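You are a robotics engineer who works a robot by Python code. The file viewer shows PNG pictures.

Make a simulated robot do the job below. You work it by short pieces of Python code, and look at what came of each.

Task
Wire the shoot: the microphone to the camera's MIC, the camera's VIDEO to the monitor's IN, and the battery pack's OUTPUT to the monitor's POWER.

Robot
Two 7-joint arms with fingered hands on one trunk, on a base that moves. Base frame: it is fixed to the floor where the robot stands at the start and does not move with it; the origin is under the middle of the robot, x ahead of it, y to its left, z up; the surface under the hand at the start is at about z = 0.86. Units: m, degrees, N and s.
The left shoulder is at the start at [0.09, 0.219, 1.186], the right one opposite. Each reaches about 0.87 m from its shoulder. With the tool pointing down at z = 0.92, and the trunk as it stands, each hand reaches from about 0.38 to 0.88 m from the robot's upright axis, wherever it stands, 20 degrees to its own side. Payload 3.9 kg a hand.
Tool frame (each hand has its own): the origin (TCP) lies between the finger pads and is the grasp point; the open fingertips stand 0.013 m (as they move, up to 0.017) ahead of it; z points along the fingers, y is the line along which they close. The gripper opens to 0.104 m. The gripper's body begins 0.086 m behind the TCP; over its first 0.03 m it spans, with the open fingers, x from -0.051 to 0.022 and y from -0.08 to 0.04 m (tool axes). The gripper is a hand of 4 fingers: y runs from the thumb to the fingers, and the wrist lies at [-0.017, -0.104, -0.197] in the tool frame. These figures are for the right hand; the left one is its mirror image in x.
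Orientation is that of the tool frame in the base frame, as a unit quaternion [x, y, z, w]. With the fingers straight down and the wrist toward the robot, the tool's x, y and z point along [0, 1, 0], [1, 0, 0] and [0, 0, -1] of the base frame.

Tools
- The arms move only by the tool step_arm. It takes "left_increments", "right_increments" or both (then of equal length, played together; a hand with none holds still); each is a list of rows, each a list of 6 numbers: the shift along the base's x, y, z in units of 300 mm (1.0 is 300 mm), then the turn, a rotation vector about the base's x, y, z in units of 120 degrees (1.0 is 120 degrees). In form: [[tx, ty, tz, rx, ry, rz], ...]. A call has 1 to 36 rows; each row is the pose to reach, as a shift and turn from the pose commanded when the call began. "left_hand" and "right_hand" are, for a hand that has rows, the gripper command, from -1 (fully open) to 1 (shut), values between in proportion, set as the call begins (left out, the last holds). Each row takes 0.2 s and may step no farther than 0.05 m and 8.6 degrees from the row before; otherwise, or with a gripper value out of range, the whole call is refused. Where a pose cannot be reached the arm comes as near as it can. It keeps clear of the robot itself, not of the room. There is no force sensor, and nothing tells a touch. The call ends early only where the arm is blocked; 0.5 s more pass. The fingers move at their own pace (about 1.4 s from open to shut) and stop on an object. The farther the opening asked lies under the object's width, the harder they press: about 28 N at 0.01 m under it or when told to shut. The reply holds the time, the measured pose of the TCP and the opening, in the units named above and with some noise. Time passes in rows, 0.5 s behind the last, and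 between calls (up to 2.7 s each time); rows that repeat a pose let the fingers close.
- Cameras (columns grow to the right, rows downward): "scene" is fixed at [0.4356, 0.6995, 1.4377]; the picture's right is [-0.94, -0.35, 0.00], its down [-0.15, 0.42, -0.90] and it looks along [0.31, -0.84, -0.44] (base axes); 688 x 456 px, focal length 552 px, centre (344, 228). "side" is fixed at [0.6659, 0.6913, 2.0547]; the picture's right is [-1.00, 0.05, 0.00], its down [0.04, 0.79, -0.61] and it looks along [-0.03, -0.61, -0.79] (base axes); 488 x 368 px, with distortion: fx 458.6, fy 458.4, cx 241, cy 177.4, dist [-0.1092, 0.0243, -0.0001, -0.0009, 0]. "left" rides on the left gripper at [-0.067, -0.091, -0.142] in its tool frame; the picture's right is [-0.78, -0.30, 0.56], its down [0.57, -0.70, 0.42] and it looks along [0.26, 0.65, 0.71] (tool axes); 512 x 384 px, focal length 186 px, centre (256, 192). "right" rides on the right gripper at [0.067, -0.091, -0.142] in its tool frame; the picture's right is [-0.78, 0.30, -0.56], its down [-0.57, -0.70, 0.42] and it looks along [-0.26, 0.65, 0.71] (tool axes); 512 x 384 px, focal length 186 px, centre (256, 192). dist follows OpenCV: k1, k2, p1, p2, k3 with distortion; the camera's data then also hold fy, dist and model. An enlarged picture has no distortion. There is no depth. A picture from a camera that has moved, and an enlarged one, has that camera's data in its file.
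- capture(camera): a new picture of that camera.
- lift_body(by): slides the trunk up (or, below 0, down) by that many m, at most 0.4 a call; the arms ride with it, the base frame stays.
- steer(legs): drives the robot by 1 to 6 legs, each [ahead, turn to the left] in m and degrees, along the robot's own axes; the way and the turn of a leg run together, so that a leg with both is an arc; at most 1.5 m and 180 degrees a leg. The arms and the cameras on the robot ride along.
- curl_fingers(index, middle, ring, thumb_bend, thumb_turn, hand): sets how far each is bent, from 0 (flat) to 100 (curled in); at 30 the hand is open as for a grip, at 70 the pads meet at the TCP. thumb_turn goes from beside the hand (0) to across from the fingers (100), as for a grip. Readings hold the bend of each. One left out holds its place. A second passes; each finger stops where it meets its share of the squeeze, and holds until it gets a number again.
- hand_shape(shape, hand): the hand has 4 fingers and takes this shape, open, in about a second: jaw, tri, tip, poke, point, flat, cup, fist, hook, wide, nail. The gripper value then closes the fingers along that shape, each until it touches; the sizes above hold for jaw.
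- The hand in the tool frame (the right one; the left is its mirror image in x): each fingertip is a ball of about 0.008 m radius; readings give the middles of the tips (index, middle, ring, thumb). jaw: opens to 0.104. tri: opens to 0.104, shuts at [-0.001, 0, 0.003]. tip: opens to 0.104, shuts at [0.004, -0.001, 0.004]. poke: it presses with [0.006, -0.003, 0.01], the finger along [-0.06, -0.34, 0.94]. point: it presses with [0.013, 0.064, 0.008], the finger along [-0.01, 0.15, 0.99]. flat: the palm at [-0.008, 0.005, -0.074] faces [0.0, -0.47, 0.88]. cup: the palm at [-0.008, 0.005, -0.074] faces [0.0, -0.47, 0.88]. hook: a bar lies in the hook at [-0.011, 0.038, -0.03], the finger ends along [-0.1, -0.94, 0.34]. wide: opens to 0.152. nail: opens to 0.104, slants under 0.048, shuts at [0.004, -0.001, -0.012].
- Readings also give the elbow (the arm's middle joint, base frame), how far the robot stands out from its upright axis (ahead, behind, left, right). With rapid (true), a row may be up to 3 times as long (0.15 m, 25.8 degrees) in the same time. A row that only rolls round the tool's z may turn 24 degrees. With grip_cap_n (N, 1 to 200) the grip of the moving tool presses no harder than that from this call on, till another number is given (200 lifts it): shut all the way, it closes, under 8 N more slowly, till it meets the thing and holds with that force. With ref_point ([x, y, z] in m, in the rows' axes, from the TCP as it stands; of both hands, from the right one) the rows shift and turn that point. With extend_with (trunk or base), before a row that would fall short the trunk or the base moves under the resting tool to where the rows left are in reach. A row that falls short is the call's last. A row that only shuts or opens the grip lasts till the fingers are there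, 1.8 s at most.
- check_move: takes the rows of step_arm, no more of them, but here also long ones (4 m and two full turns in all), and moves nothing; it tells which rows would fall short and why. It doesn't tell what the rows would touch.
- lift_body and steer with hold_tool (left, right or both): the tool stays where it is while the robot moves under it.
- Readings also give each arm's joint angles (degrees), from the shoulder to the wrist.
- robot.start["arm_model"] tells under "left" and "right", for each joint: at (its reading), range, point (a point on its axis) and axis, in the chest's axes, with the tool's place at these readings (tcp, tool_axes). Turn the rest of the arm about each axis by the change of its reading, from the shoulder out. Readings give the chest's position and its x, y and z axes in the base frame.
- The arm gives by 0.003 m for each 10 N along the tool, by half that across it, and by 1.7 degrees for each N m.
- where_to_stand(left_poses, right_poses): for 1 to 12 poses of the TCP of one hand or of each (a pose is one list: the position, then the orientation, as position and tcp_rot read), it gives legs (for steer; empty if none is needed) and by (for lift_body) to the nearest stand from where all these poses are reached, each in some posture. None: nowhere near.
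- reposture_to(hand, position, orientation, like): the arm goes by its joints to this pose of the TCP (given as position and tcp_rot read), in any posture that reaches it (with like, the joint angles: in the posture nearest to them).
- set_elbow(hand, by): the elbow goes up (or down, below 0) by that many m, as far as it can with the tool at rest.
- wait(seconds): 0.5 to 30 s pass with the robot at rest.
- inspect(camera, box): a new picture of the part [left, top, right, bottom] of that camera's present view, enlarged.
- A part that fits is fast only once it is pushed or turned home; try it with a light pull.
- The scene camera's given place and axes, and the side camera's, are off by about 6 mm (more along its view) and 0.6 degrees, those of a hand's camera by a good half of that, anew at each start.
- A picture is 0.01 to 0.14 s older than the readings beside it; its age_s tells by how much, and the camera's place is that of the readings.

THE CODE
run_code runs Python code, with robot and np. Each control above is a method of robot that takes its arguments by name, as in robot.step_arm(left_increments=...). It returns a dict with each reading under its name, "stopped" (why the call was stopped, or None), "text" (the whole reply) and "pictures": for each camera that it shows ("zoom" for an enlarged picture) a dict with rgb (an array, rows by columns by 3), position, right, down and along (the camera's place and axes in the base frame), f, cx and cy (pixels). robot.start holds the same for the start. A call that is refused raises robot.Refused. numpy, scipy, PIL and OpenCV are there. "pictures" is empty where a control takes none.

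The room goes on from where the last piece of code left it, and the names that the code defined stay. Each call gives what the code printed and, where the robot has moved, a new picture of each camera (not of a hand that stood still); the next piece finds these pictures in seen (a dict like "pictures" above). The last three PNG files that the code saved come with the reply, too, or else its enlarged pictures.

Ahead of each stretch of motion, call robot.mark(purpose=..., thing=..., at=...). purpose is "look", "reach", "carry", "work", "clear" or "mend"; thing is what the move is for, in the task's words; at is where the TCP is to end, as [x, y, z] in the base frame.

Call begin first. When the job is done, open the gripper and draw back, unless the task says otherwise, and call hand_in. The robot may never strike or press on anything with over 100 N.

Request:
begin()

```text
The code runs in /workdir/runs/start0.
time_s: 0.0
left_position: [0.5265, 0.1535, 1.2358]
left_tcp_rot: [0.707, 0.707, 0.0, -0.001]
left_opening: 0.1037
left_shape: jaw
left_bend: [30.0, 30.0, 30.0, 30.0, 98.0]
left_fingertips: [[-0.0127, 0.0595, 0.0024], [0.0103, 0.0597, 0.0039], [0.0348, 0.0604, 0.0008], [-0.0002, -0.06, 0.0018]]
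left_joint angles: [72.5, 60.7, -26.5, 120.4, 72.7, -110.9, 62.1]
left_elbow: [0.3048, 0.4139, 1.2023]
right_position: [0.5478, -0.2595, 1.222]
right_tcp_rot: [0.707, 0.707, 0.001, 0.0]
right_opening: 0.1033
right_shape: jaw
right_bend: [30.0, 30.0, 30.0, 30.0, 98.0]
right_fingertips: [[0.0124, 0.0585, 0.0033], [-0.0111, 0.0598, 0.0038], [-0.035, 0.0593, -0.0001], [0.0003, -0.0606, 0.0002]]
right_joint angles: [70.7, 82.9, -30.5, 96.1, -96.8, 91.9, -150.7]
right_elbow: [0.2238, -0.4704, 1.2445]
trunk travel left (down, up): [-0.625, 0.315]
robot x, y, heading: [-0.0004, -0.0007, 0.1]
stands out: [0.625, 0.235, 0.488, 0.541]
chest position: [0.0012, -0.0001, 1.1718]
chest axes: [[1.0, 0.0, -0.0002], [0.0, 1.0, 0.0], [0.0002, 0.0, 1.0]]
at 0 s; pictures: scene, right, left, side
```

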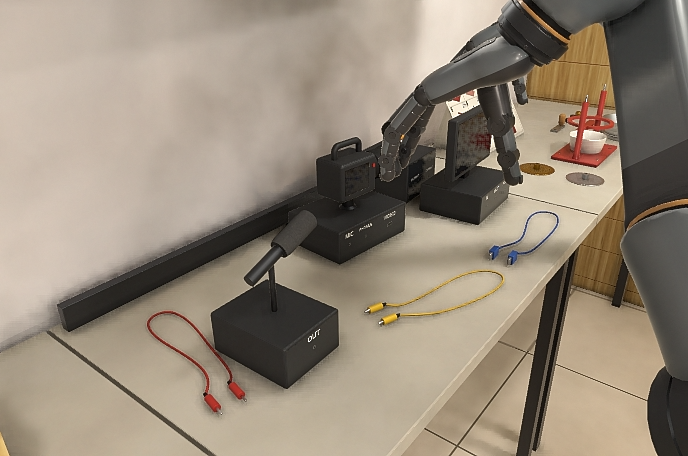

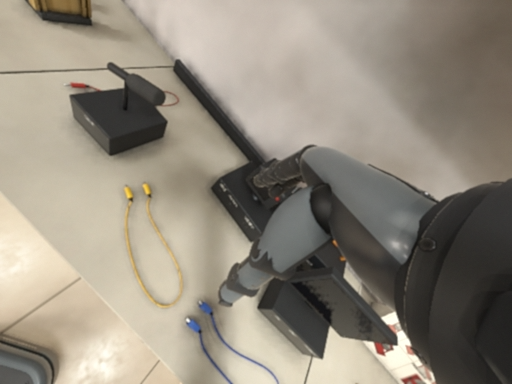

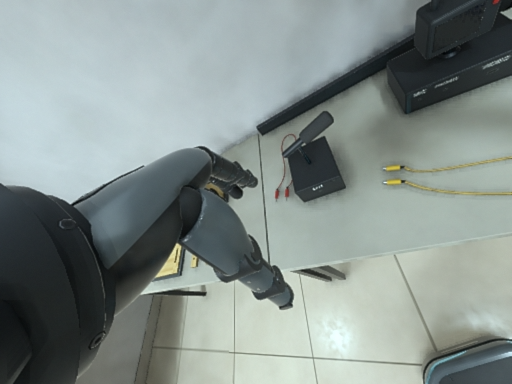

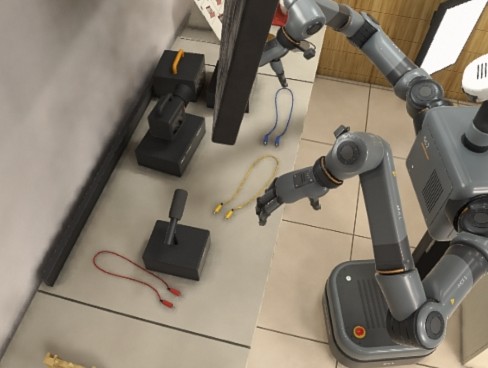

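```python
import numpy as np, cv2
from PIL import Image
print(robot.start.keys())
for k,v in robot.start['pictures'].items():
    print(k,{a:(b if a!='rgb' else b.shape) for a,b in v.items()})
print(robot.start['arm_model'])
def sv(p,name,scale=1):
    im=Image.fromarray(np.asarray(p['rgb']).astype(np.uint8))
    if scale!=1: im=im.resize((int(im.width*scale),int(im.height*scale)),Image.LANCZOS)
    im.save(name)
Z={}
def zoom(cam,box,name=None):
    r=robot.inspect(camera=cam,box=box)
    p=r['pictures']['zoom']
    if name: sv(p,name+'.png'); Z[name]=p
    return p
p=zoom('scene',[290,130,440,270],'a')
print({a:(b if a!='rgb' else b.shape) for a,b in p.items()})
p=zoom('scene',[380,100,530,240],'b')
p=zoom('scene',[180,280,360,430],'c')
```

```text
dict_keys(['stopped', 'text', 'time_s', 'left_position', 'left_tcp_rot', 'left_opening', 'left_shape', 'left_bend', 'left_fingertips', 'left_joint angles', 'left_elbow', 'right_position', 'right_tcp_rot', 'right_opening', 'right_shape', 'right_bend', 'right_fingertips', 'right_joint angles', 'right_elbow', 'trunk travel left (down, up)', 'robot x, y, heading', 'stands out', 'chest position', 'chest axes', 'pictures', 'arm_model'])
scene {'position': array([0.4356, 0.6995, 1.4377]), 'right': array([-0.938 , -0.3467,  0.    ]), 'down': array([-0.1535,  0.4154, -0.8966]), 'along': array([ 0.3108, -0.841 , -0.4429]), 'f': 552.0, 'cx': 344.0, 'cy': 228.0, 'age_s': 0.098, 'rgb': (456, 688, 3)}
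right {'position': array([ 0.4581, -0.1921,  1.3631]), 'right': array([ 0.2952, -0.7761,  0.5573]), 'down': array([-0.7013, -0.5721, -0.4253]), 'along': array([ 0.6489, -0.2652, -0.7131]), 'f': 186.1, 'cx': 256.0, 'cy': 192.0, 'age_s': 0.117, 'rgb': (384, 512, 3)}
left {'position': array([0.4345, 0.0872, 1.3758]), 'right': array([-0.2956, -0.7763, -0.5567]), 'down': array([-0.7016,  0.5719, -0.425 ]), 'along': array([ 0.6483,  0.2651, -0.7137]), 'f': 186.1, 'cx': 256.0, 'cy': 192.0, 'age_s': 0.102, 'rgb': (384, 512, 3)}
side {'position': array([0.6659, 0.6913, 2.0547]), 'right': array([-0.9985,  0.0545,  0.    ]), 'down': array([ 0.0433,  0.7929, -0.6078]), 'along': array([-0.0331, -0.6069, -0.7941]), 'f': 458.6, 'cx': 241.0, 'cy': 177.4, 'fy': 458.4, 'dist': array([-1.092e-01,  2.430e-02, -1.000e-04, -9.000e-04,  0.000e+00]), 'model': 'radial', 'age_s': 0.097, 'rgb': (368, 488, 3)}
{'left': {'at': [72.53, 60.67, -26.51, 120.35, 72.66, -110.85, 62.1], 'range': [[-66.0, 170.0], [-23.0, 147.0], [-147.0, 147.0], [2.0, 144.0], [-164.0, 164.0], [-115.0, 115.0], [-172.0, 172.0]], 'point': [[0.0698, 0.1536, 0.0001], [0.0894, 0.2189, 0.0138], [0.1494, 0.2815, 0.0134], [0.3062, 0.4116, 0.0313], [0.3472, 0.3321, 0.1004], [0.4219, 0.1695, 0.2601], [0.455, 0.1695, 0.2161]], 'axis': [[0.0001, -0.9554, -0.2955], [0.3, -0.2819, 0.9113], [-0.6921, -0.7218, 0.0046], [0.4535, -0.4399, -0.7751], [-0.1348, 0.8258, -0.5476], [-0.7057, -0.4679, -0.532], [-0.602, 0.0001, 0.7985]], 'slides': [False, False, False, False, False, False, False], 'tcp': [0.5264, 0.1527, 0.0635], 'tool_axes': [[0.0001, 1.0, -0.0001], [1.0, -0.0001, 0.0002], [0.0002, -0.0001, -1.0]]}, 'right': {'at': [70.7, 82.9, -30.55, 96.13, -96.84, 91.86, -150.66], 'range': [[-66.0, 170.0], [-23.0, 147.0], [-147.0, 147.0], [2.0, 144.0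], [-164.0, 164.0], [-115.0, 115.0], [-172.0, 172.0]], 'point': [[0.0698, -0.1535, 0.0001], [0.0892, -0.2189, 0.0132], [0.1228, -0.298, 0.0253], [0.2229, -0.4706, 0.0706], [0.3104, -0.4429, 0.1365], [0.4431, -0.2758, 0.246], [0.4762, -0.2758, 0.2021]], 'axis': [[-0.0001, -0.9553, 0.2956], [-0.3303, -0.279, -0.9017], [0.3881, -0.911, 0.1396], [-0.5731, -0.1199, 0.8107], [0.6762, 0.4897, 0.5505], [-0.3914, 0.8718, -0.2946], [0.6019, 0.0003, -0.7986]], 'slides': [False, False, False, False, False, False, False], 'tcp': [0.5475, -0.2589, 0.0494], 'tool_axes': [[-0.0001, 1.0, 0.0003], [1.0, 0.0001, 0.0001], [0.0001, 0.0003, -1.0]]}}
{'position': array([0.4356, 0.6995, 1.4377]), 'right': array([-0.938 , -0.3467,  0.    ]), 'down': array([-0.1535,  0.4154, -0.8966]), 'along': array([ 0.3108, -0.841 , -0.4429]), 'f': 1798.1, 'cx': 275.6, 'cy': 319.2, 'age_s': 0.098, 'rgb': (456, 688, 3)}
at 0 s; pictures: a.png, b.png, c.png
```

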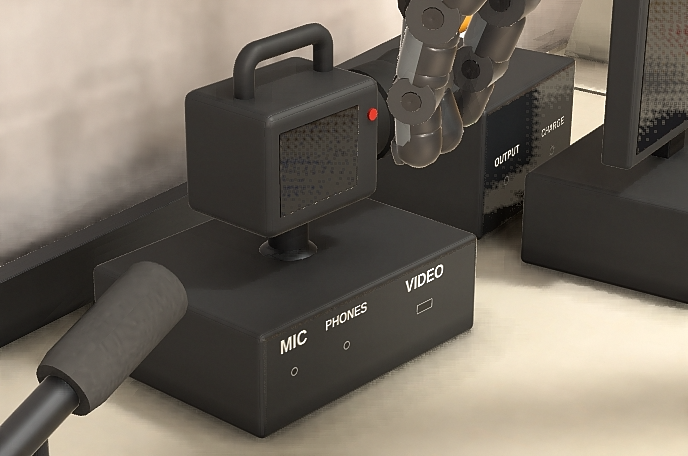

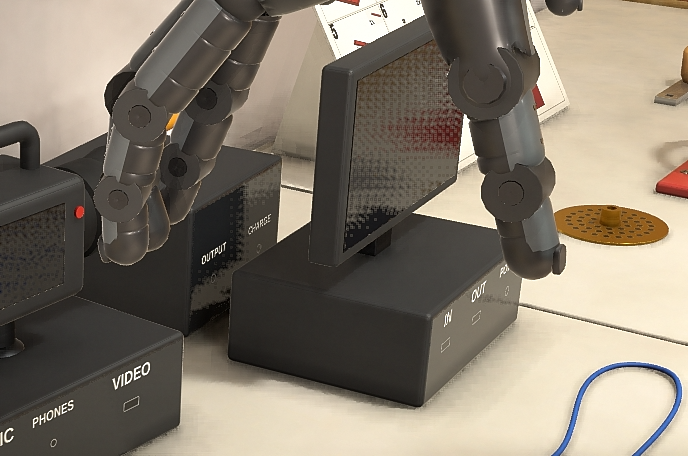

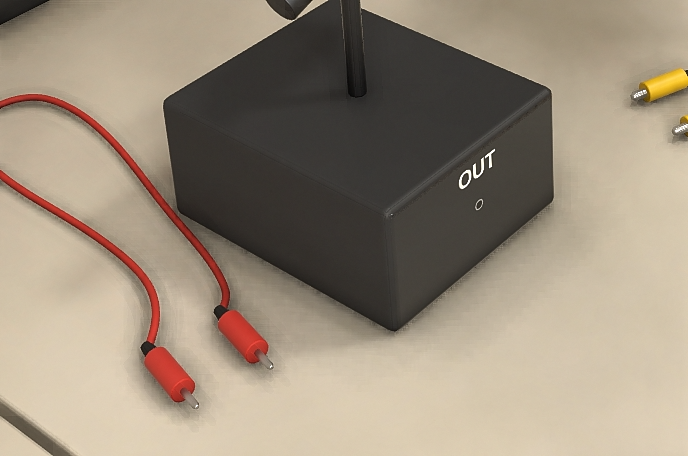

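```python
p=zoom('scene',[345,280,425,340],'a')
p=zoom('scene',[470,225,550,285],'b')
p=zoom('scene',[185,365,275,425],'c')
```

```text
at 0 s; pictures: a.png, b.png, c.png
```

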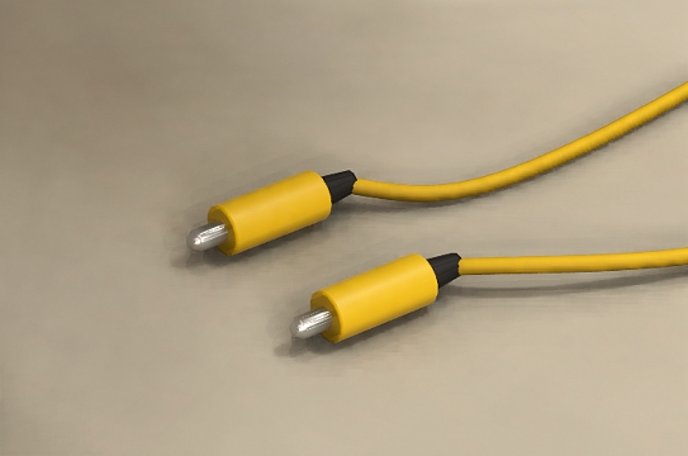

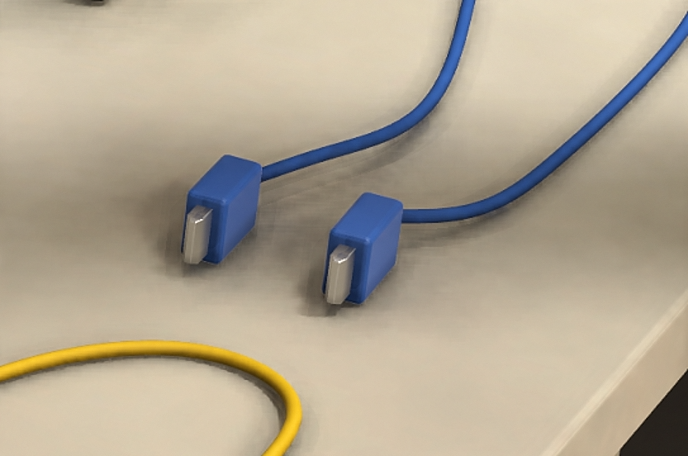

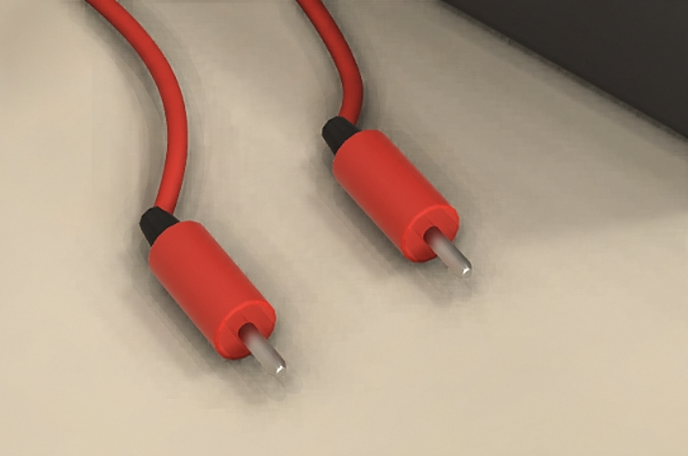

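```python
p=zoom('side',[120,30,320,180],'d')
p=zoom('side',[80,180,260,320],'e')
p=zoom('side',[195,125,315,225],'f')
print({a:(b if a!='rgb' else b.shape) for a,b in p.items()})
```

```text
{'position': array([0.6659, 0.6913, 2.0547]), 'right': array([-0.9985,  0.0545,  0.    ]), 'down': array([ 0.0433,  0.7929, -0.6078]), 'along': array([-0.0331, -0.6069, -0.7941]), 'f': 1700.1, 'cx': 191.7, 'cy': 195.2, 'age_s': 0.097, 'rgb': (372, 488, 3)}
at 0 s; pictures: d.png, e.png, f.png
```

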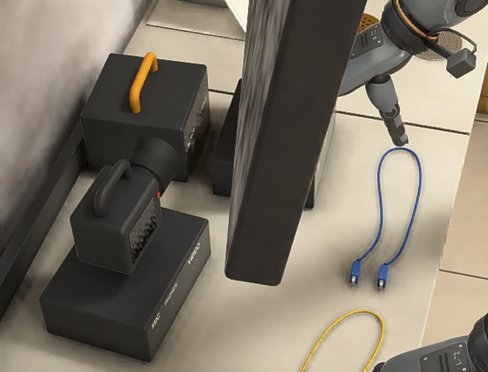

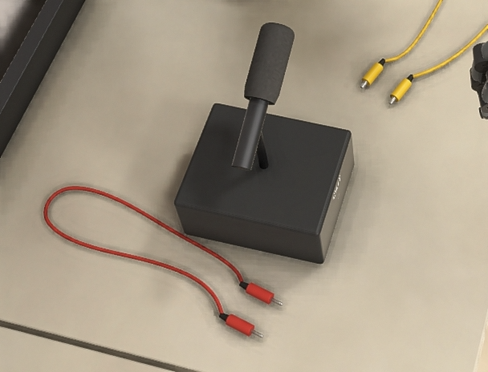

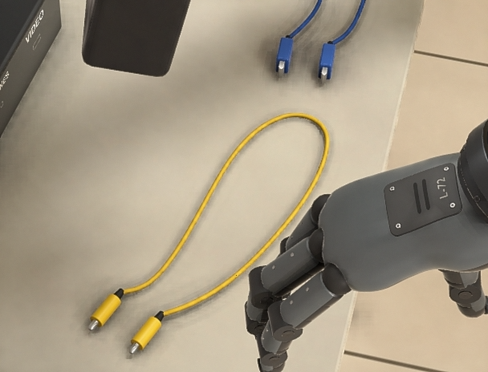

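```python
def ray(p,u,v):
    if 'dist' in p and p.get('dist') is not None:
        K=np.array([[p['f'],0,p['cx']],[0,p.get('fy',p['f']),p['cy']],[0,0,1]])
        x,y=cv2.undistortPoints(np.array([[[u,v]]],float),K,np.array(p['dist']))[0,0]
    else:
        x=(u-p['cx'])/p['f']; y=(v-p['cy'])/p['f']
    d=p['right']*x+p['down']*y+p['along']
    return np.array(p['position']),d/np.linalg.norm(d)
def onz(p,u,v,z=0.86):
    o,d=ray(p,u,v); return o+d*(z-o[2])/d[2]
def proj(p,X):
    X=np.asarray(X,float)-p['position']
    z=X@p['along']
    return np.stack([p['cx']+p['f']*(X@p['right'])/z,p['cy']+p['f']*(X@p['down'])/z],-1)
def tri(obs):
    A=np.zeros((3,3));b=np.zeros(3)
    rs=[ray(*o) for o in obs]
    for o,d in rs:
        M=np.eye(3)-np.outer(d,d);A+=M;b+=M@o
    X=np.linalg.solve(A,b)
    return X,[float(np.linalg.norm(np.cross(X-o,d))) for o,d in rs]
np.set_printoptions(precision=4,suppress=True)
S=robot.start['pictures']
sc=S['scene'];sd=S['side'];L0=S['left'];R0=S['right']
for n,(u,v) in dict(mic_fl=(287,388),mic_fr=(338,346),mic_bl=(214,347),cam_fl=(339,264),cam_fr=(404,231),mon_fl=(479,225),mon_fr=(508,197),mon_bl=(419,210),bat_fl=(406,201),bat_fr=(434,178),edge1=(400,456),edge2=(622,190),wall1=(68,331),wall2=(320,205)).items():
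    print(n,onz(sc,u,v))
for n,(u,v) in dict(r1=(213,403),r2=(236,390),y1=(376,308),y2=(390,319),b1=(495,252),b2=(512,258),rl=(155,315),yl=(502,278),bl=(548,212)).items():
    print(n,onz(sc,u,v,0.867))
for n,(u,v) in dict(r1=(167,303),r2=(175,291),y1=(219,208),y2=(230,213),b1=(266,140),b2=(277,141)).items():
    print('side',n,onz(sd,u,v,0.867))
print(tri([(Z['a'],195,240),(Z['f'],92,329)]))
print(tri([(Z['a'],298,328),(Z['f'],132,354)]))
print(tri([(Z['c'],281,371),(Z['e'],262,336)]))
print(tri([(Z['c'],467,270),(Z['e'],283,305)]))
```

```text
mic_fl [0.7341 0.1366 0.86  ]
mic_fr [0.698  0.0181 0.86  ]
mic_bl [0.8884 0.0913 0.86  ]
cam_fl [ 0.792  -0.2347  0.86  ]
cam_fr [ 0.704  -0.4312  0.86  ]
mon_fl [ 0.5441 -0.5245  0.86  ]
mon_fr [ 0.4956 -0.7241  0.86  ]
mon_bl [ 0.6987 -0.5597  0.86  ]
bat_fl [ 0.7439 -0.6038  0.86  ]
bat_fr [ 0.71   -0.7942  0.86  ]
edge1 [0.5437 0.199  0.86  ]
edge2 [ 0.2067 -0.8831  0.86  ]
wall1 [1.1467 0.1408 0.86  ]
wall2 [ 0.9455 -0.5017  0.86  ]
r1 [0.816  0.2074 0.867 ]
r2 [0.7988 0.1731 0.867 ]
y1 [ 0.6689 -0.0984  0.867 ]
y2 [ 0.6359 -0.0748  0.867 ]
b1 [ 0.4919 -0.3874  0.867 ]
b2 [ 0.4553 -0.373   0.867 ]
rl [1.0293 0.0579 0.867 ]
yl [ 0.4665 -0.2833  0.867 ]
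bl [ 0.3926 -0.6436  0.867 ]
side r1 [0.8407 0.2024 0.867 ]
side r2 [0.8198 0.1683 0.867 ]
side y1 [ 0.6911 -0.1006  0.867 ]
side y2 [ 0.6577 -0.0803  0.867 ]
side b1 [ 0.5205 -0.3755  0.867 ]
side b2 [ 0.4827 -0.3688  0.867 ]
(array([ 0.6992, -0.1009,  0.8466]), [0.009731179716767296, 0.009731179716767437])
(array([ 0.6656, -0.074 ,  0.8473]), [0.01038491878955427, 0.010384918789554536])
(array([0.8163, 0.2002, 0.8356]), [0.0061104926261773464, 0.0061104926261771105])
(array([0.7937, 0.1687, 0.8402]), [0.00668600039658636, 0.006686000396586314])
at 0 s; pictures: none, as the robot has not moved
```

```python
p=zoom('left',[260,105,420,225],'la')
p=zoom('left',[372,0,512,125],'lb')
p=zoom('right',[55,50,215,210],'ra')
```

```text
at 0 s; pictures: la.png, lb.png, ra.png
```

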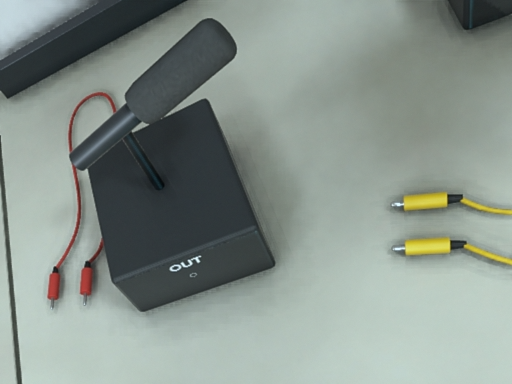

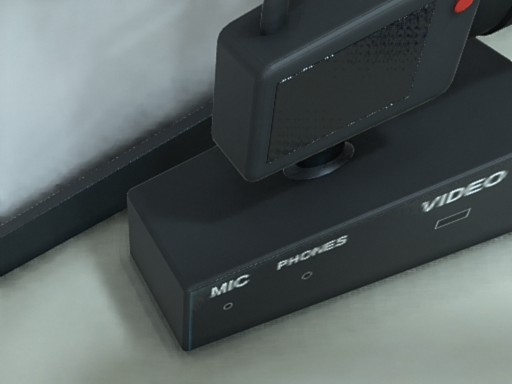

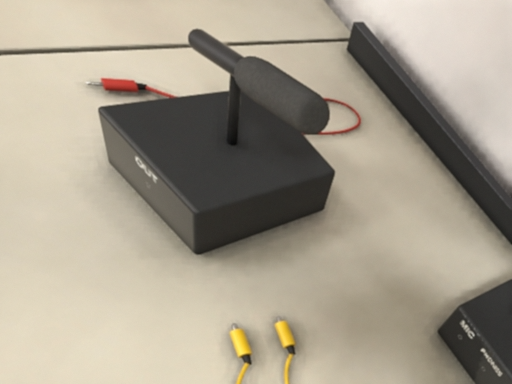

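```python
p=zoom('right',[170,260,340,384],'rb')
p=zoom('right',[190,140,310,260],'rc')
p=zoom('side',[170,0,330,160],'g')
```

```text
at 0 s; pictures: rb.png, rc.png, g.png
```

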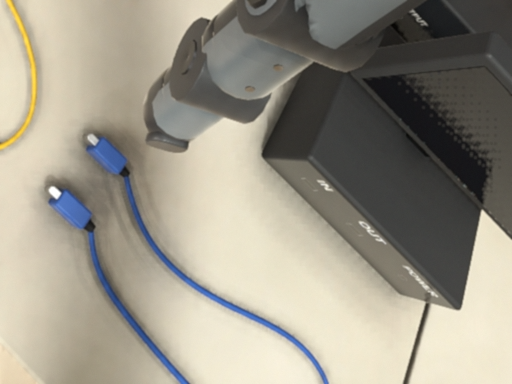

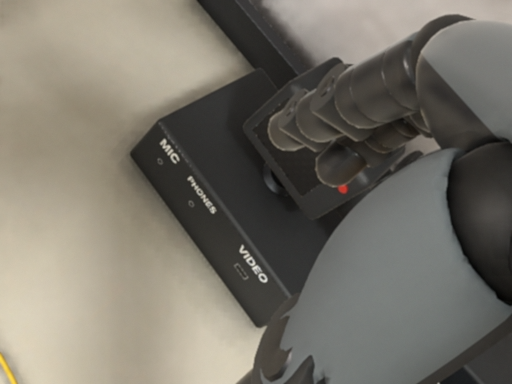

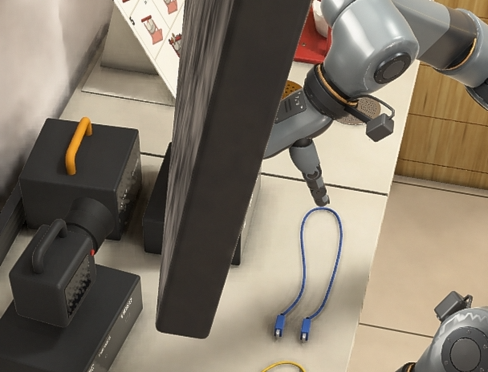

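```python
from scipy import ndimage as ndi
def zat(cam,u,v,mag=6):
    W,H={'scene':(688,456),'side':(488,368),'left':(512,384),'right':(512,384)}[cam]
    w=W/mag;h=H/mag
    l=min(max(u-w/2,0),W-w);t=min(max(v-h/2,0),H-h)
    return zoom(cam,[int(round(l)),int(round(t)),int(round(l+w)),int(round(t+h))])
def cmask(rgb,col):
    hsv=cv2.cvtColor(np.asarray(rgb).astype(np.uint8),cv2.COLOR_RGB2HSV).astype(int)
    h,s,v=hsv[...,0],hsv[...,1],hsv[...,2]
    if col=='r': return ((h<8)|(h>170))&(s>120)&(v>60)
    if col=='y': return (h>15)&(h<35)&(s>140)&(v>70)
    if col=='b': return (h>100)&(h<125)&(s>110)&(v>40)
def blobs(p,col,op=5):
    m=cmask(p['rgb'],col)
    m=ndi.binary_fill_holes(m)
    k=cv2.getStructuringElement(cv2.MORPH_ELLIPSE,(op,op))
    m=cv2.morphologyEx(m.astype(np.uint8),cv2.MORPH_OPEN,k)
    lab,n=ndi.label(m);out=[]
    for i in range(1,n+1):
        ys,xs=np.nonzero(lab==i)
        if len(xs)>60: out.append((xs.mean(),ys.mean(),len(xs)))
    return out
def tile(ps,name,cols=2,marks=None):
    ims=[]
    for i,p in enumerate(ps):
        im=np.ascontiguousarray(np.asarray(p['rgb'] if isinstance(p,dict) else p).astype(np.uint8)).copy()
        if marks and marks[i] is not None:
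            for m in marks[i]:
                cv2.drawMarker(im,(int(round(m[0])),int(round(m[1]))),(0,255,0),cv2.MARKER_CROSS,9,1)
        ims.append(im)
    W=max(i.shape[1] for i in ims);H=max(i.shape[0] for i in ims)
    rows=(len(ims)+cols-1)//cols
    out=np.zeros((H*rows,W*cols,3),np.uint8)
    for i,im in enumerate(ims):
        out[(i//cols)*H:(i//cols)*H+im.shape[0],(i%cols)*W:(i%cols)*W+im.shape[1]]=im
    Image.fromarray(out).save(name)
views={'r':[('scene',225,398,19),('side',170,297,9),('left',282,192,7),('right',80,86,7)],
'y':[('scene',385,312,15),('side',225,210,9),('left',395,175,7),('right',138,192,7)],
'b':[('scene',505,254,15),('side',271,140,9),('right',198,315,9)]}
PB={}
for c,vs in views.items():
    ps=[];ms=[]
    for cam,u,v,op in vs:
        p=zat(cam,u,v);b=blobs(p,c,op);ps.append(p);ms.append(b);PB[c,cam]=(p,b)
        print(c,cam,np.round(b,1).tolist())
    tile(ps,c+'.png',2,ms)
```

```text
r scene [[147.3, 4.0, 176.0], [413.3, 182.5, 5595.0], [268.1, 256.9, 5881.0]]
r side [[91.4, 20.6, 640.0], [149.2, 53.0, 324.0], [72.9, 97.9, 1301.0], [230.1, 118.0, 174.0], [274.4, 153.5, 1647.0], [174.5, 166.1, 569.0], [230.1, 224.3, 1703.0]]
r left [[285.3, 196.6, 973.0], [225.2, 205.5, 895.0]]
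r right [[245.1, 188.8, 2538.0], [342.6, 205.9, 552.0]]
y scene [[288.0, 202.2, 3575.0], [660.7, 230.6, 481.0], [370.4, 269.0, 3805.0]]
y side [[246.5, 142.7, 200.0], [202.9, 174.4, 1202.0], [267.7, 210.8, 1214.0]]
y left [[243.9, 149.6, 2180.0], [408.9, 164.3, 1857.0], [248.1, 233.1, 2313.0], [413.9, 262.9, 1960.0]]
y right [[309.4, 175.1, 2027.0], [199.5, 196.2, 2379.0], [323.9, 305.6, 1706.0], [193.7, 315.8, 1589.0]]
b scene [[282.7, 212.6, 2791.0], [394.3, 242.3, 2744.0]]
b side [[214.1, 175.6, 698.0], [281.8, 185.2, 727.0]]
b right [[303.4, 151.8, 2856.0], [380.4, 296.6, 2190.0], [231.9, 256.2, 3068.0], [275.7, 344.8, 842.0]]
at 0 s; pictures: r.png, y.png, b.png
```

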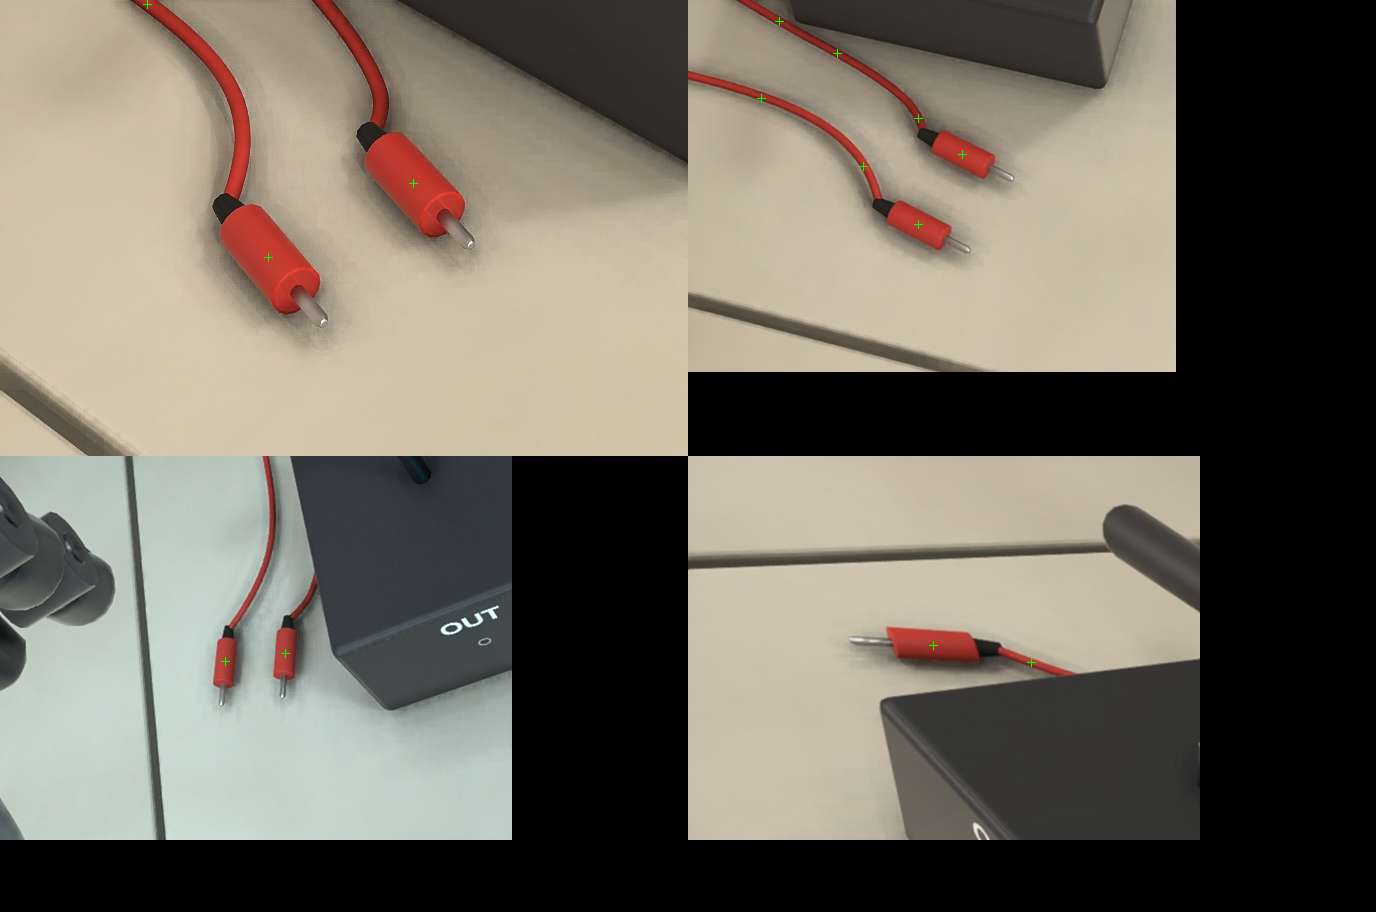

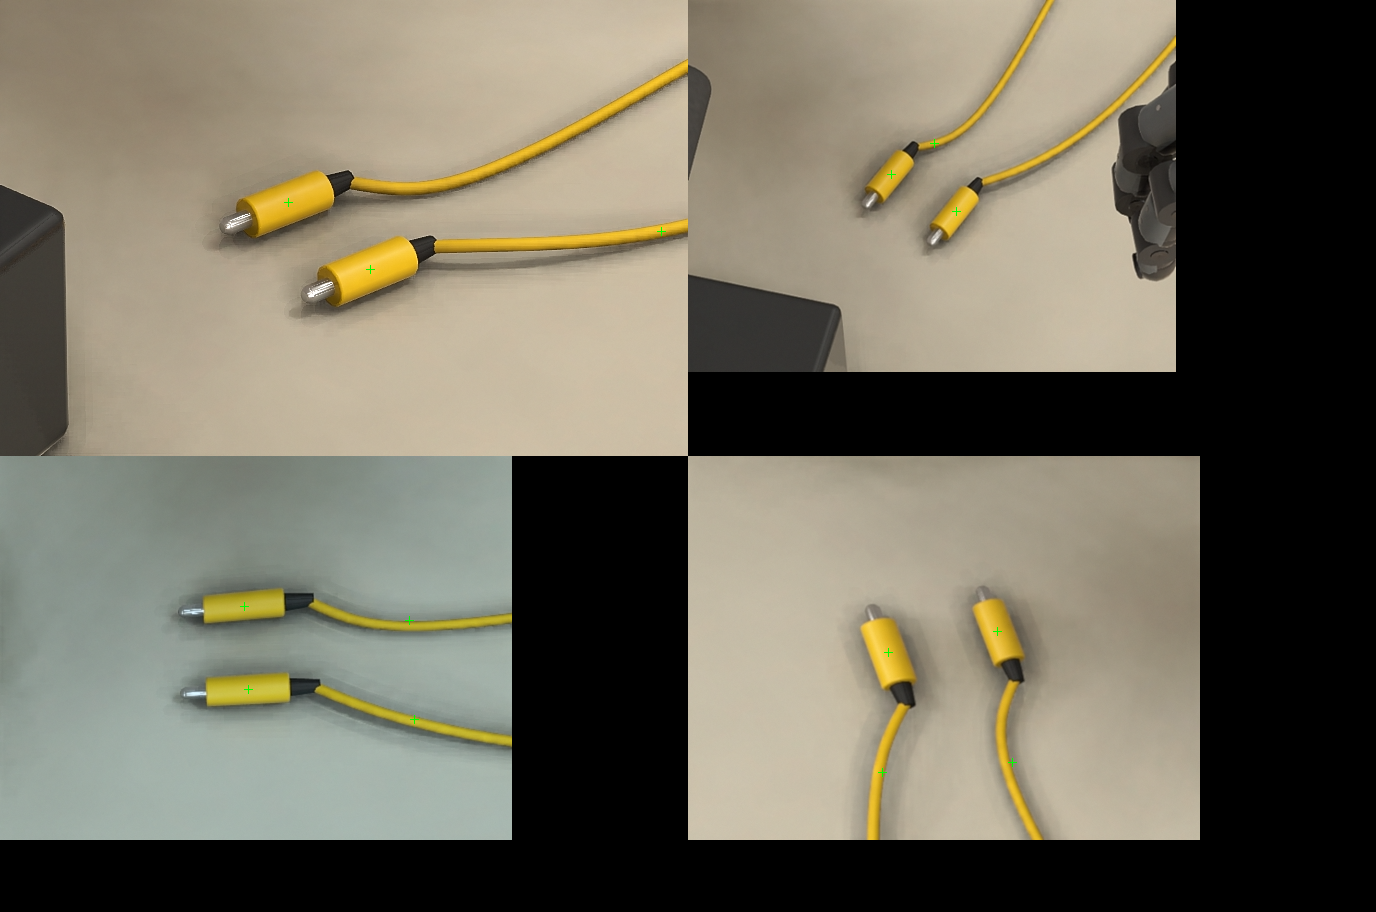

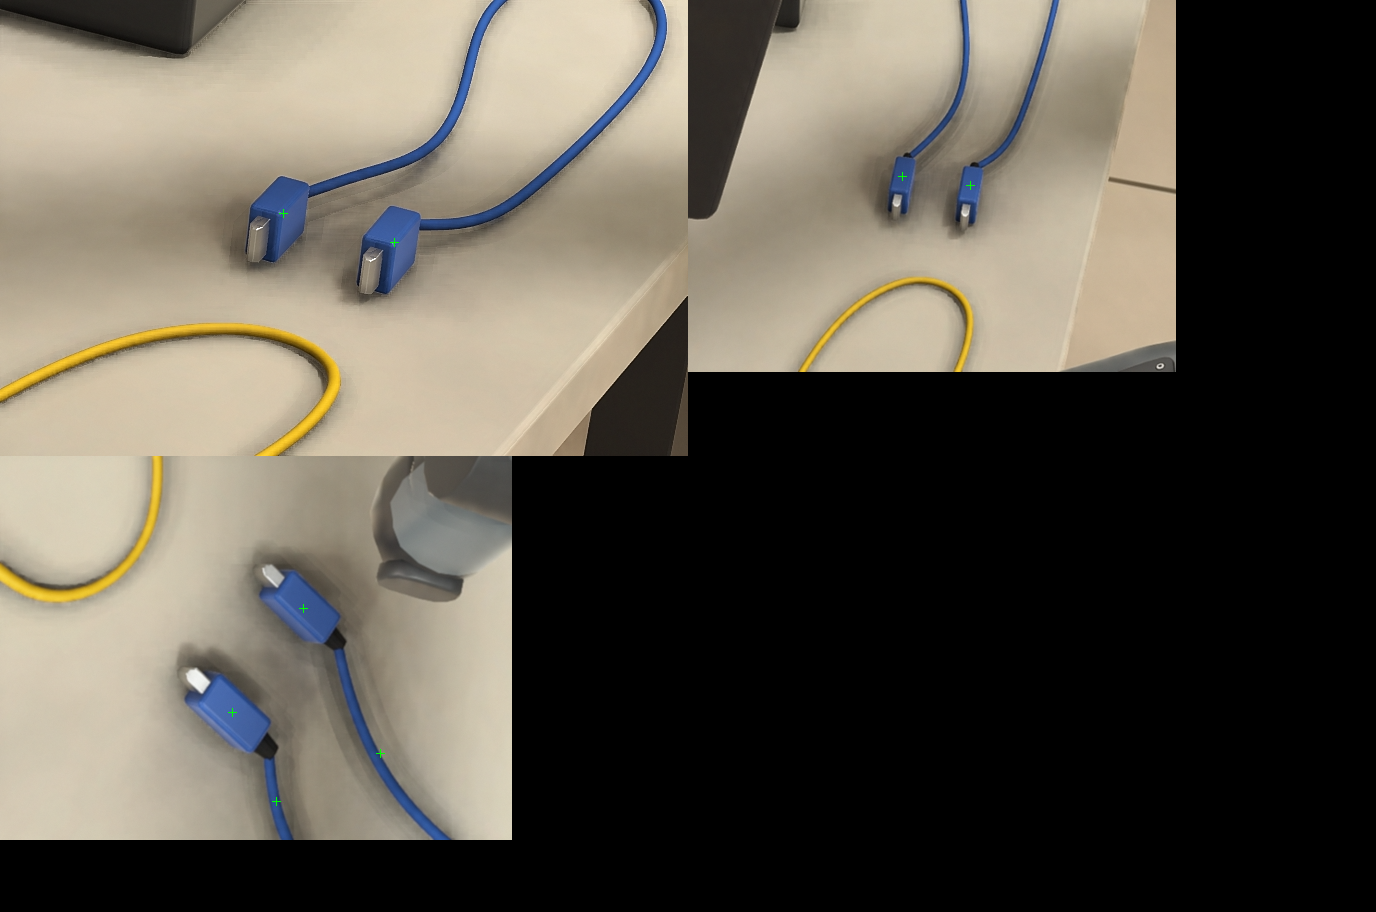

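```python
SK={}
SK['mic','scene']=zat('scene',314,347)
SK['cam','scene']=zat('scene',370,228)
SK['mon','scene']=zat('scene',495,195)
SK['bat','scene']=zat('scene',425,185)
tile([SK['mic','scene'],SK['cam','scene'],SK['mon','scene'],SK['bat','scene']],'a.png')
SK['mic','left']=zat('left',320,190)
SK['cam','left']=zat('left',462,85)
SK['mic','right']=zat('right',97,124)
SK['cam','right']=zat('right',238,205)
SK['mon','right']=zat('right',295,335)
SK['bat','right']=zat('right',320,272)
tile([SK['mic','left'],SK['cam','left'],SK['mic','right'],SK['cam','right'],SK['mon','right'],SK['bat','right']],'b.png',3)
SK['mic','side']=zat('side',190,255)
SK['cam','side']=zat('side',185,148)
SK['bat','side']=zat('side',195,85)
SK['mon','side']=zat('side',235,95)
tile([SK['mic','side'],SK['cam','side'],SK['bat','side'],SK['mon','side']],'c.png')
```

```text
at 0 s; pictures: a.png, b.png, c.png
```

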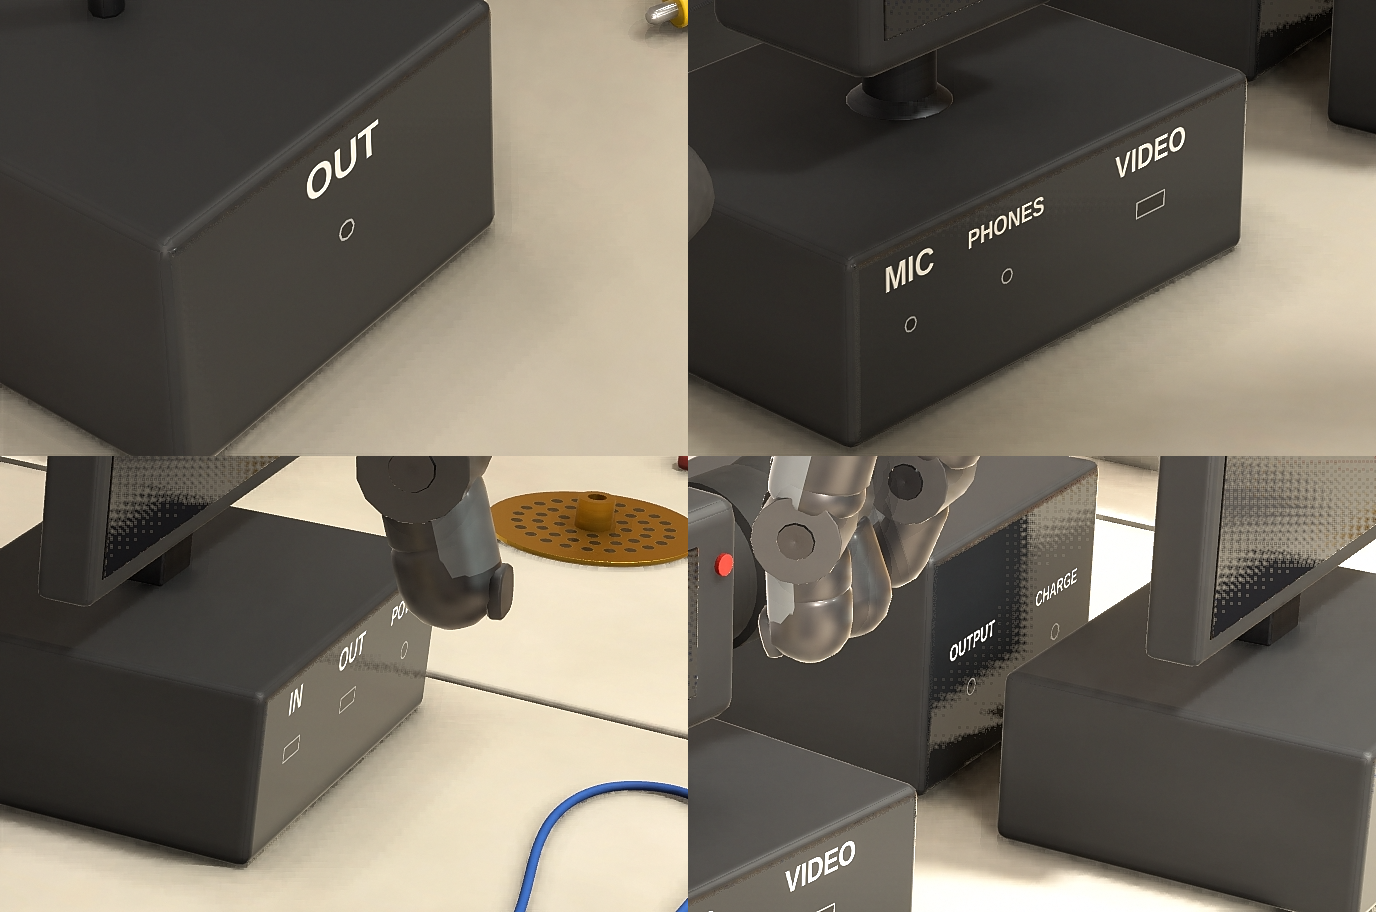

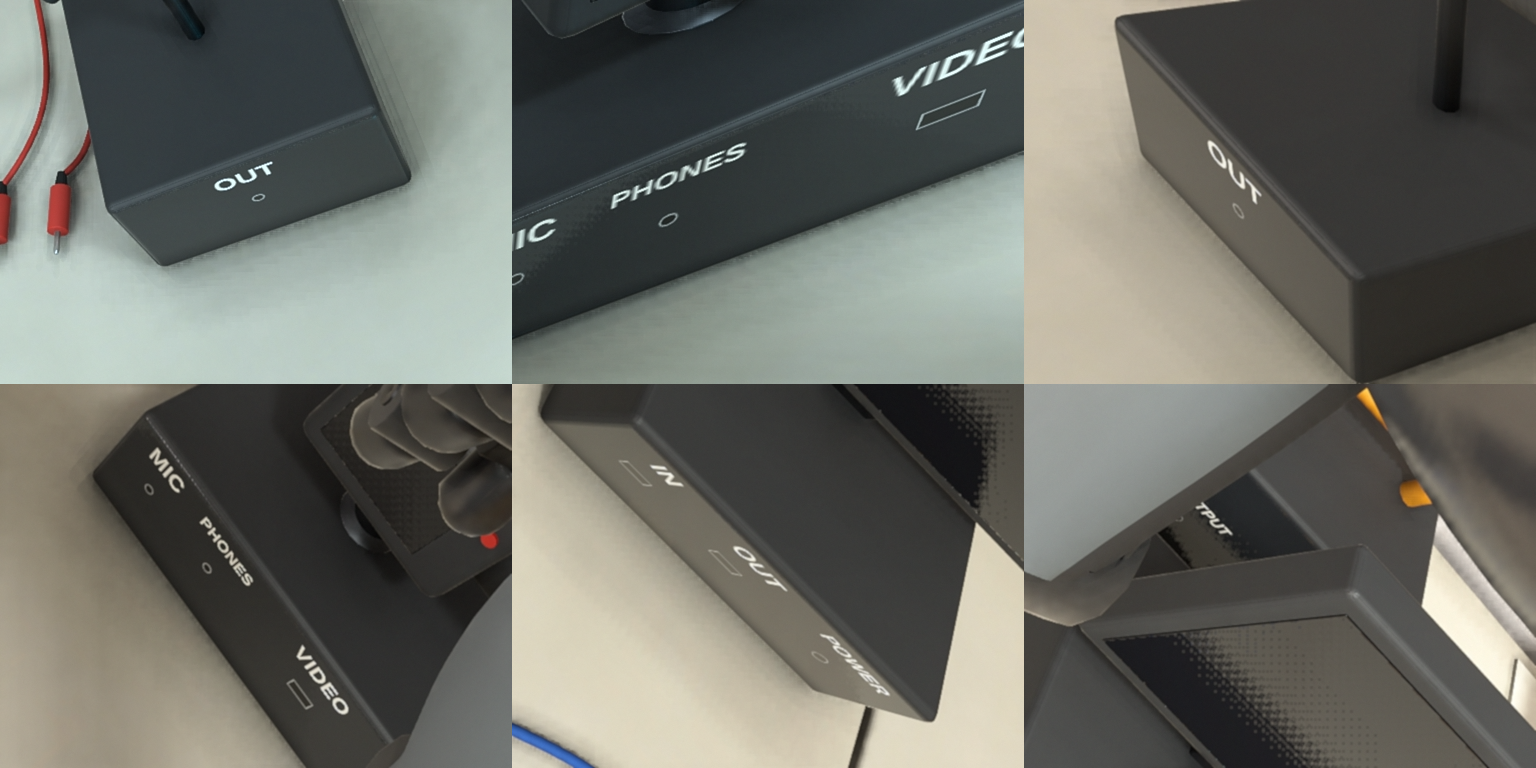

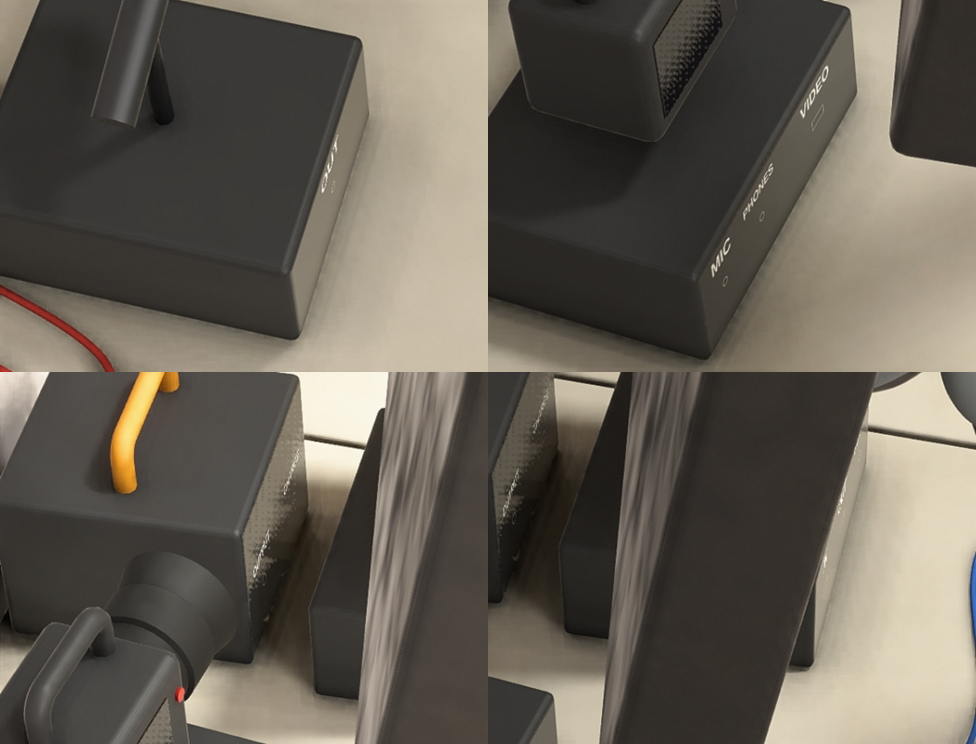

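```python
from scipy.optimize import least_squares
from scipy.spatial.transform import Rotation as Ro
def ringc(p,u,v,r=14):
    g=cv2.cvtColor(np.asarray(p['rgb']).astype(np.uint8),cv2.COLOR_RGB2GRAY).astype(float)
    th=g-cv2.morphologyEx(g,cv2.MORPH_OPEN,np.ones((7,7)))
    for it in range(3):
        yy,xx=np.mgrid[:g.shape[0],:g.shape[1]]
        m=((xx-u)**2+(yy-v)**2<=r*r)
        w=th*m; t=w.max()*0.35
        ys,xs=np.nonzero(w>t)
        hull=cv2.convexHull(np.stack([xs,ys],1).astype(np.float32))
        M=cv2.moments(hull); u,v=M['m10']/M['m00'],M['m01']/M['m00']
    return u,v
def hullc(p,col,u,v,op):
    m=cmask(p['rgb'],col); m=ndi.binary_fill_holes(m)
    m=cv2.morphologyEx(m.astype(np.uint8),cv2.MORPH_OPEN,cv2.getStructuringElement(cv2.MORPH_ELLIPSE,(op,op)))
    lab,n=ndi.label(m); ys,xs=np.nonzero(lab==lab[int(v),int(u)])
    M=cv2.moments(cv2.convexHull(np.stack([xs,ys],1).astype(np.float32)))
    return M['m10']/M['m00'],M['m01']/M['m00']
OBS=[] # name, cam, pic, u, v, sigma px
def add(n,cam,p,uv,s=1.0): OBS.append((n,cam,p,float(uv[0]),float(uv[1]),s))
for n,c,cam,u,v,op in [('r1','r','scene',268,257,19),('r2','r','scene',413,182,19),('r1','r','side',230,224,11),('r2','r','side',274,153,11),('r1','r','left',225,205,7),('r2','r','left',285,196,7),('r1','r','right',245,189,11),
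 ('y1','y','scene',288,202,15),('y2','y','scene',370,269,15),('y1','y','side',203,174,9),('y2','y','side',268,211,9),('y1','y','left',244,150,11),('y2','y','left',248,233,11),('y1','y','right',309,175,13),('y2','y','right',199,196,13),
 ('b1','b','scene',290,212,15),('b2','b','scene',400,242,15),('b1','b','side',214,175,9),('b2','b','side',282,185,9),('b1','b','right',303,152,13),('b2','b','right',232,256,13)]:
    p=PB[c,cam][0]; add(n,cam,p,hullc(p,c,u,v,op),1.5 if c=='b' else 1)
for n,k,u,v,r in [('OUT',('mic','scene'),347,230,16),('MIC',('cam','scene'),222,324,13),('PH',('cam','scene'),319,275,13),('VID',('cam','scene'),462,204,23),
 ('IN',('mon','scene'),291,292,20),('MOUT',('mon','scene'),347,244,18),('POW',('mon','scene'),404,194,12),('BOUT',('bat','scene'),283,230,11),('CHG',('bat','scene'),367,176,11),
 ('OUT',('mic','left'),258,197,10),('PH',('cam','left'),156,220,14),('VID',('cam','left'),439,110,42),('OUT',('mic','right'),214,211,11),
 ('MIC',('cam','right'),149,105,9),('PH',('cam','right'),207,184,9),('VID',('cam','right'),299,310,19),('IN',('mon','right'),123,89,21),('MOUT',('mon','right'),213,179,20),('POW',('mon','right'),308,273,11),
 ('OUT',('mic','side'),333,187,7),('MIC',('cam','side'),237,281,8),('PH',('cam','side'),274,216,8),('VID',('cam','side'),330,118,16)]:
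    uv=ringc(SK[k],u,v,r)
    if np.hypot(uv[0]-u,uv[1]-v)>2.5: print('moved',n,k,u,v,uv); uv=(u,v)
    add(n,k[1],SK[k],uv)
add('MIC','left',Z['lb'],ringc(Z['lb'],228,306,8))
add('LED','scene',SK['bat','scene'],(36,109),1.5);add('LED','side',SK['bat','side'],(180,323),1.5)
add('BOUT','right',SK['bat','right'],(154,135),3)
CAM=['scene','side','left','right']
COR={c:np.zeros(6) for c in CAM}
def corr(p,cam,c=None):
    c=COR[cam] if c is None else c
    Rm=np.stack([p['right'],p['down'],p['along']],1)
    U,_,Vt=np.linalg.svd(Rm);Rm=U@Vt
    q=dict(p);q['position']=p['position']+Rm@c[:3]
    R2=Rm@Ro.from_rotvec(c[3:6]).as_matrix()
    q['right'],q['down'],q['along']=R2[:,0],R2[:,1],R2[:,2]
    return q
PRI={'scene':[.005,.005,.012]+[np.radians(.45)]*3,'side':[.005,.005,.012]+[np.radians(.45)]*3,'left':[.0025,.0025,.005]+[np.radians(.27)]*3,'right':[.0025,.0025,.005]+[np.radians(.27)]*3}
def bundle(extra=None,show=True):
    names=sorted(set(o[0] for o in OBS))
    X0=[]
    for n in names:
        ob=[(corr(o[2],o[1]),o[3],o[4]) for o in OBS if o[0]==n]
        X0.append(tri(ob)[0] if len(ob)>1 else onz(*ob[0],0.9))
    x0=np.concatenate([np.concatenate([COR[c] for c in CAM]),np.ravel(X0)])
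    def res(x,det=False):
        C={c:x[6*i:6*i+6] for i,c in enumerate(CAM)}
        P={n:x[24+3*i:27+3*i] for i,n in enumerate(names)}
        r=[]
        for n,cam,p,u,v,s in OBS:
            r.append((proj(corr(p,cam,C[cam]),P[n])-[u,v])/s)
        if det: return C,P,r
        r=list(np.ravel(r))
        for c in CAM: r+=list(C[c]/PRI[c])
        if extra: r+=list(extra(P))
        return np.array(r)
    s=least_squares(res,x0,x_scale=0.003,loss='soft_l1',f_scale=2.0)
    C,P,r=res(s.x,True)
    cov=np.linalg.pinv(s.jac.T@s.jac);sdv=np.sqrt(np.diag(cov))
    for c in CAM: COR[c]=C[c]
    if show:
        for i,c in enumerate(CAM): print(c,np.round(C[c][:3]*1000,1),np.round(np.degrees(C[c][3:]),2),'sd',np.round(sdv[6*i:6*i+3]*1000,1))
        for i,n in enumerate(names): print(n,P[n],np.round(sdv[24+3*i:27+3*i]*1000,1))
        print([(o[0],o[1],np.round(rr,1).tolist()) for o,rr in zip(OBS,r) if np.linalg.norm(rr)>1.5])
    return P
def ex0(P):
    return [(P['r1'][2]-P['r2'][2])/.0003,(P['y1'][2]-P['y2'][2])/.0003,(P['r1'][2]-P['y2'][2])/.001,(P['b1'][2]-P['b2'][2])/.0003,(P['b1'][2]-P['y2'][2]-.003)/.002,
      (P['MIC'][2]-P['PH'][2])/.0003,(P['VID'][2]-P['PH'][2])/.001,(P['IN'][2]-P['MOUT'][2])/.0003,(P['IN'][2]-P['POW'][2])/.001,(P['BOUT'][2]-P['CHG'][2])/.0003,(P['BOUT'][2]-P['IN'][2])/.01]
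P=bundle(ex0)
```

```text
moved VID ('cam', 'left') 439 110 (432.46899321079644, 88.69506540818016)
moved IN ('mon', 'right') 123 89 (145.87710144927536, 90.25391304347826)
moved MOUT ('mon', 'right') 213 179 (232.66320346320344, 170.64155844155843)
moved OUT ('mic', 'side') 333 187 (329.3155818540434, 185.75542406311635)
moved VID ('cam', 'side') 330 118 (319.4101765316718, 103.472481827622)
scene [-6.9  1.3 10.1] [ 0.06 -0.42  0.4 ] sd [3.6 3.3 5.5]
side [ 5.1 -0.2  4.1] [-0.17  0.16  0.15] sd [4.3 4.1 8. ]
left [-1.3 -0.7  0.6] [ 0.11  0.13 -0.09] sd [2.1 2.1 2.9]
right [ 0.1  1.5 -1.5] [-0.16 -0.4  -0.18] sd [2.2 2.3 3. ]
BOUT [ 0.7446 -0.6196  0.8962] [4.4 6.5 5.4]
CHG [ 0.7251 -0.696   0.8962] [4.4 7.4 5.4]
IN [ 0.5529 -0.5441  0.8974] [3.4 5.1 5.2]
LED [ 0.7802 -0.3743  1.0304] [4.  4.2 4.2]
MIC [ 0.7914 -0.2526  0.8986] [4.  3.  4.8]
MOUT [ 0.538  -0.6023  0.8974] [3.4 5.6 5.2]
OUT [0.7266 0.0825 0.8999] [3.5 2.4 4.5]
PH [ 0.7718 -0.2982  0.8986] [3.9 3.2 4.8]
POW [ 0.5219 -0.6648  0.8975] [3.5 6.4 5.3]
VID [ 0.7403 -0.3716  0.8983] [3.8 3.7 4.8]
b1 [ 0.5106 -0.3728  0.8702] [3.1 3.6 5. ]
b2 [ 0.472  -0.3632  0.8702] [3.  3.6 5. ]
r1 [0.8313 0.2071 0.8665] [4.2 3.  4.8]
r2 [0.8119 0.1735 0.8665] [4.  2.9 4.8]
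y1 [ 0.6855 -0.0958  0.8663] [3.4 2.4 4.8]
y2 [ 0.6529 -0.0715  0.8663] [3.2 2.3 4.8]
[('b1', 'side', [0.5, 1.5]), ('VID', 'side', [-0.5, -1.7])]
at 0 s; pictures: none, as the robot has not moved
```

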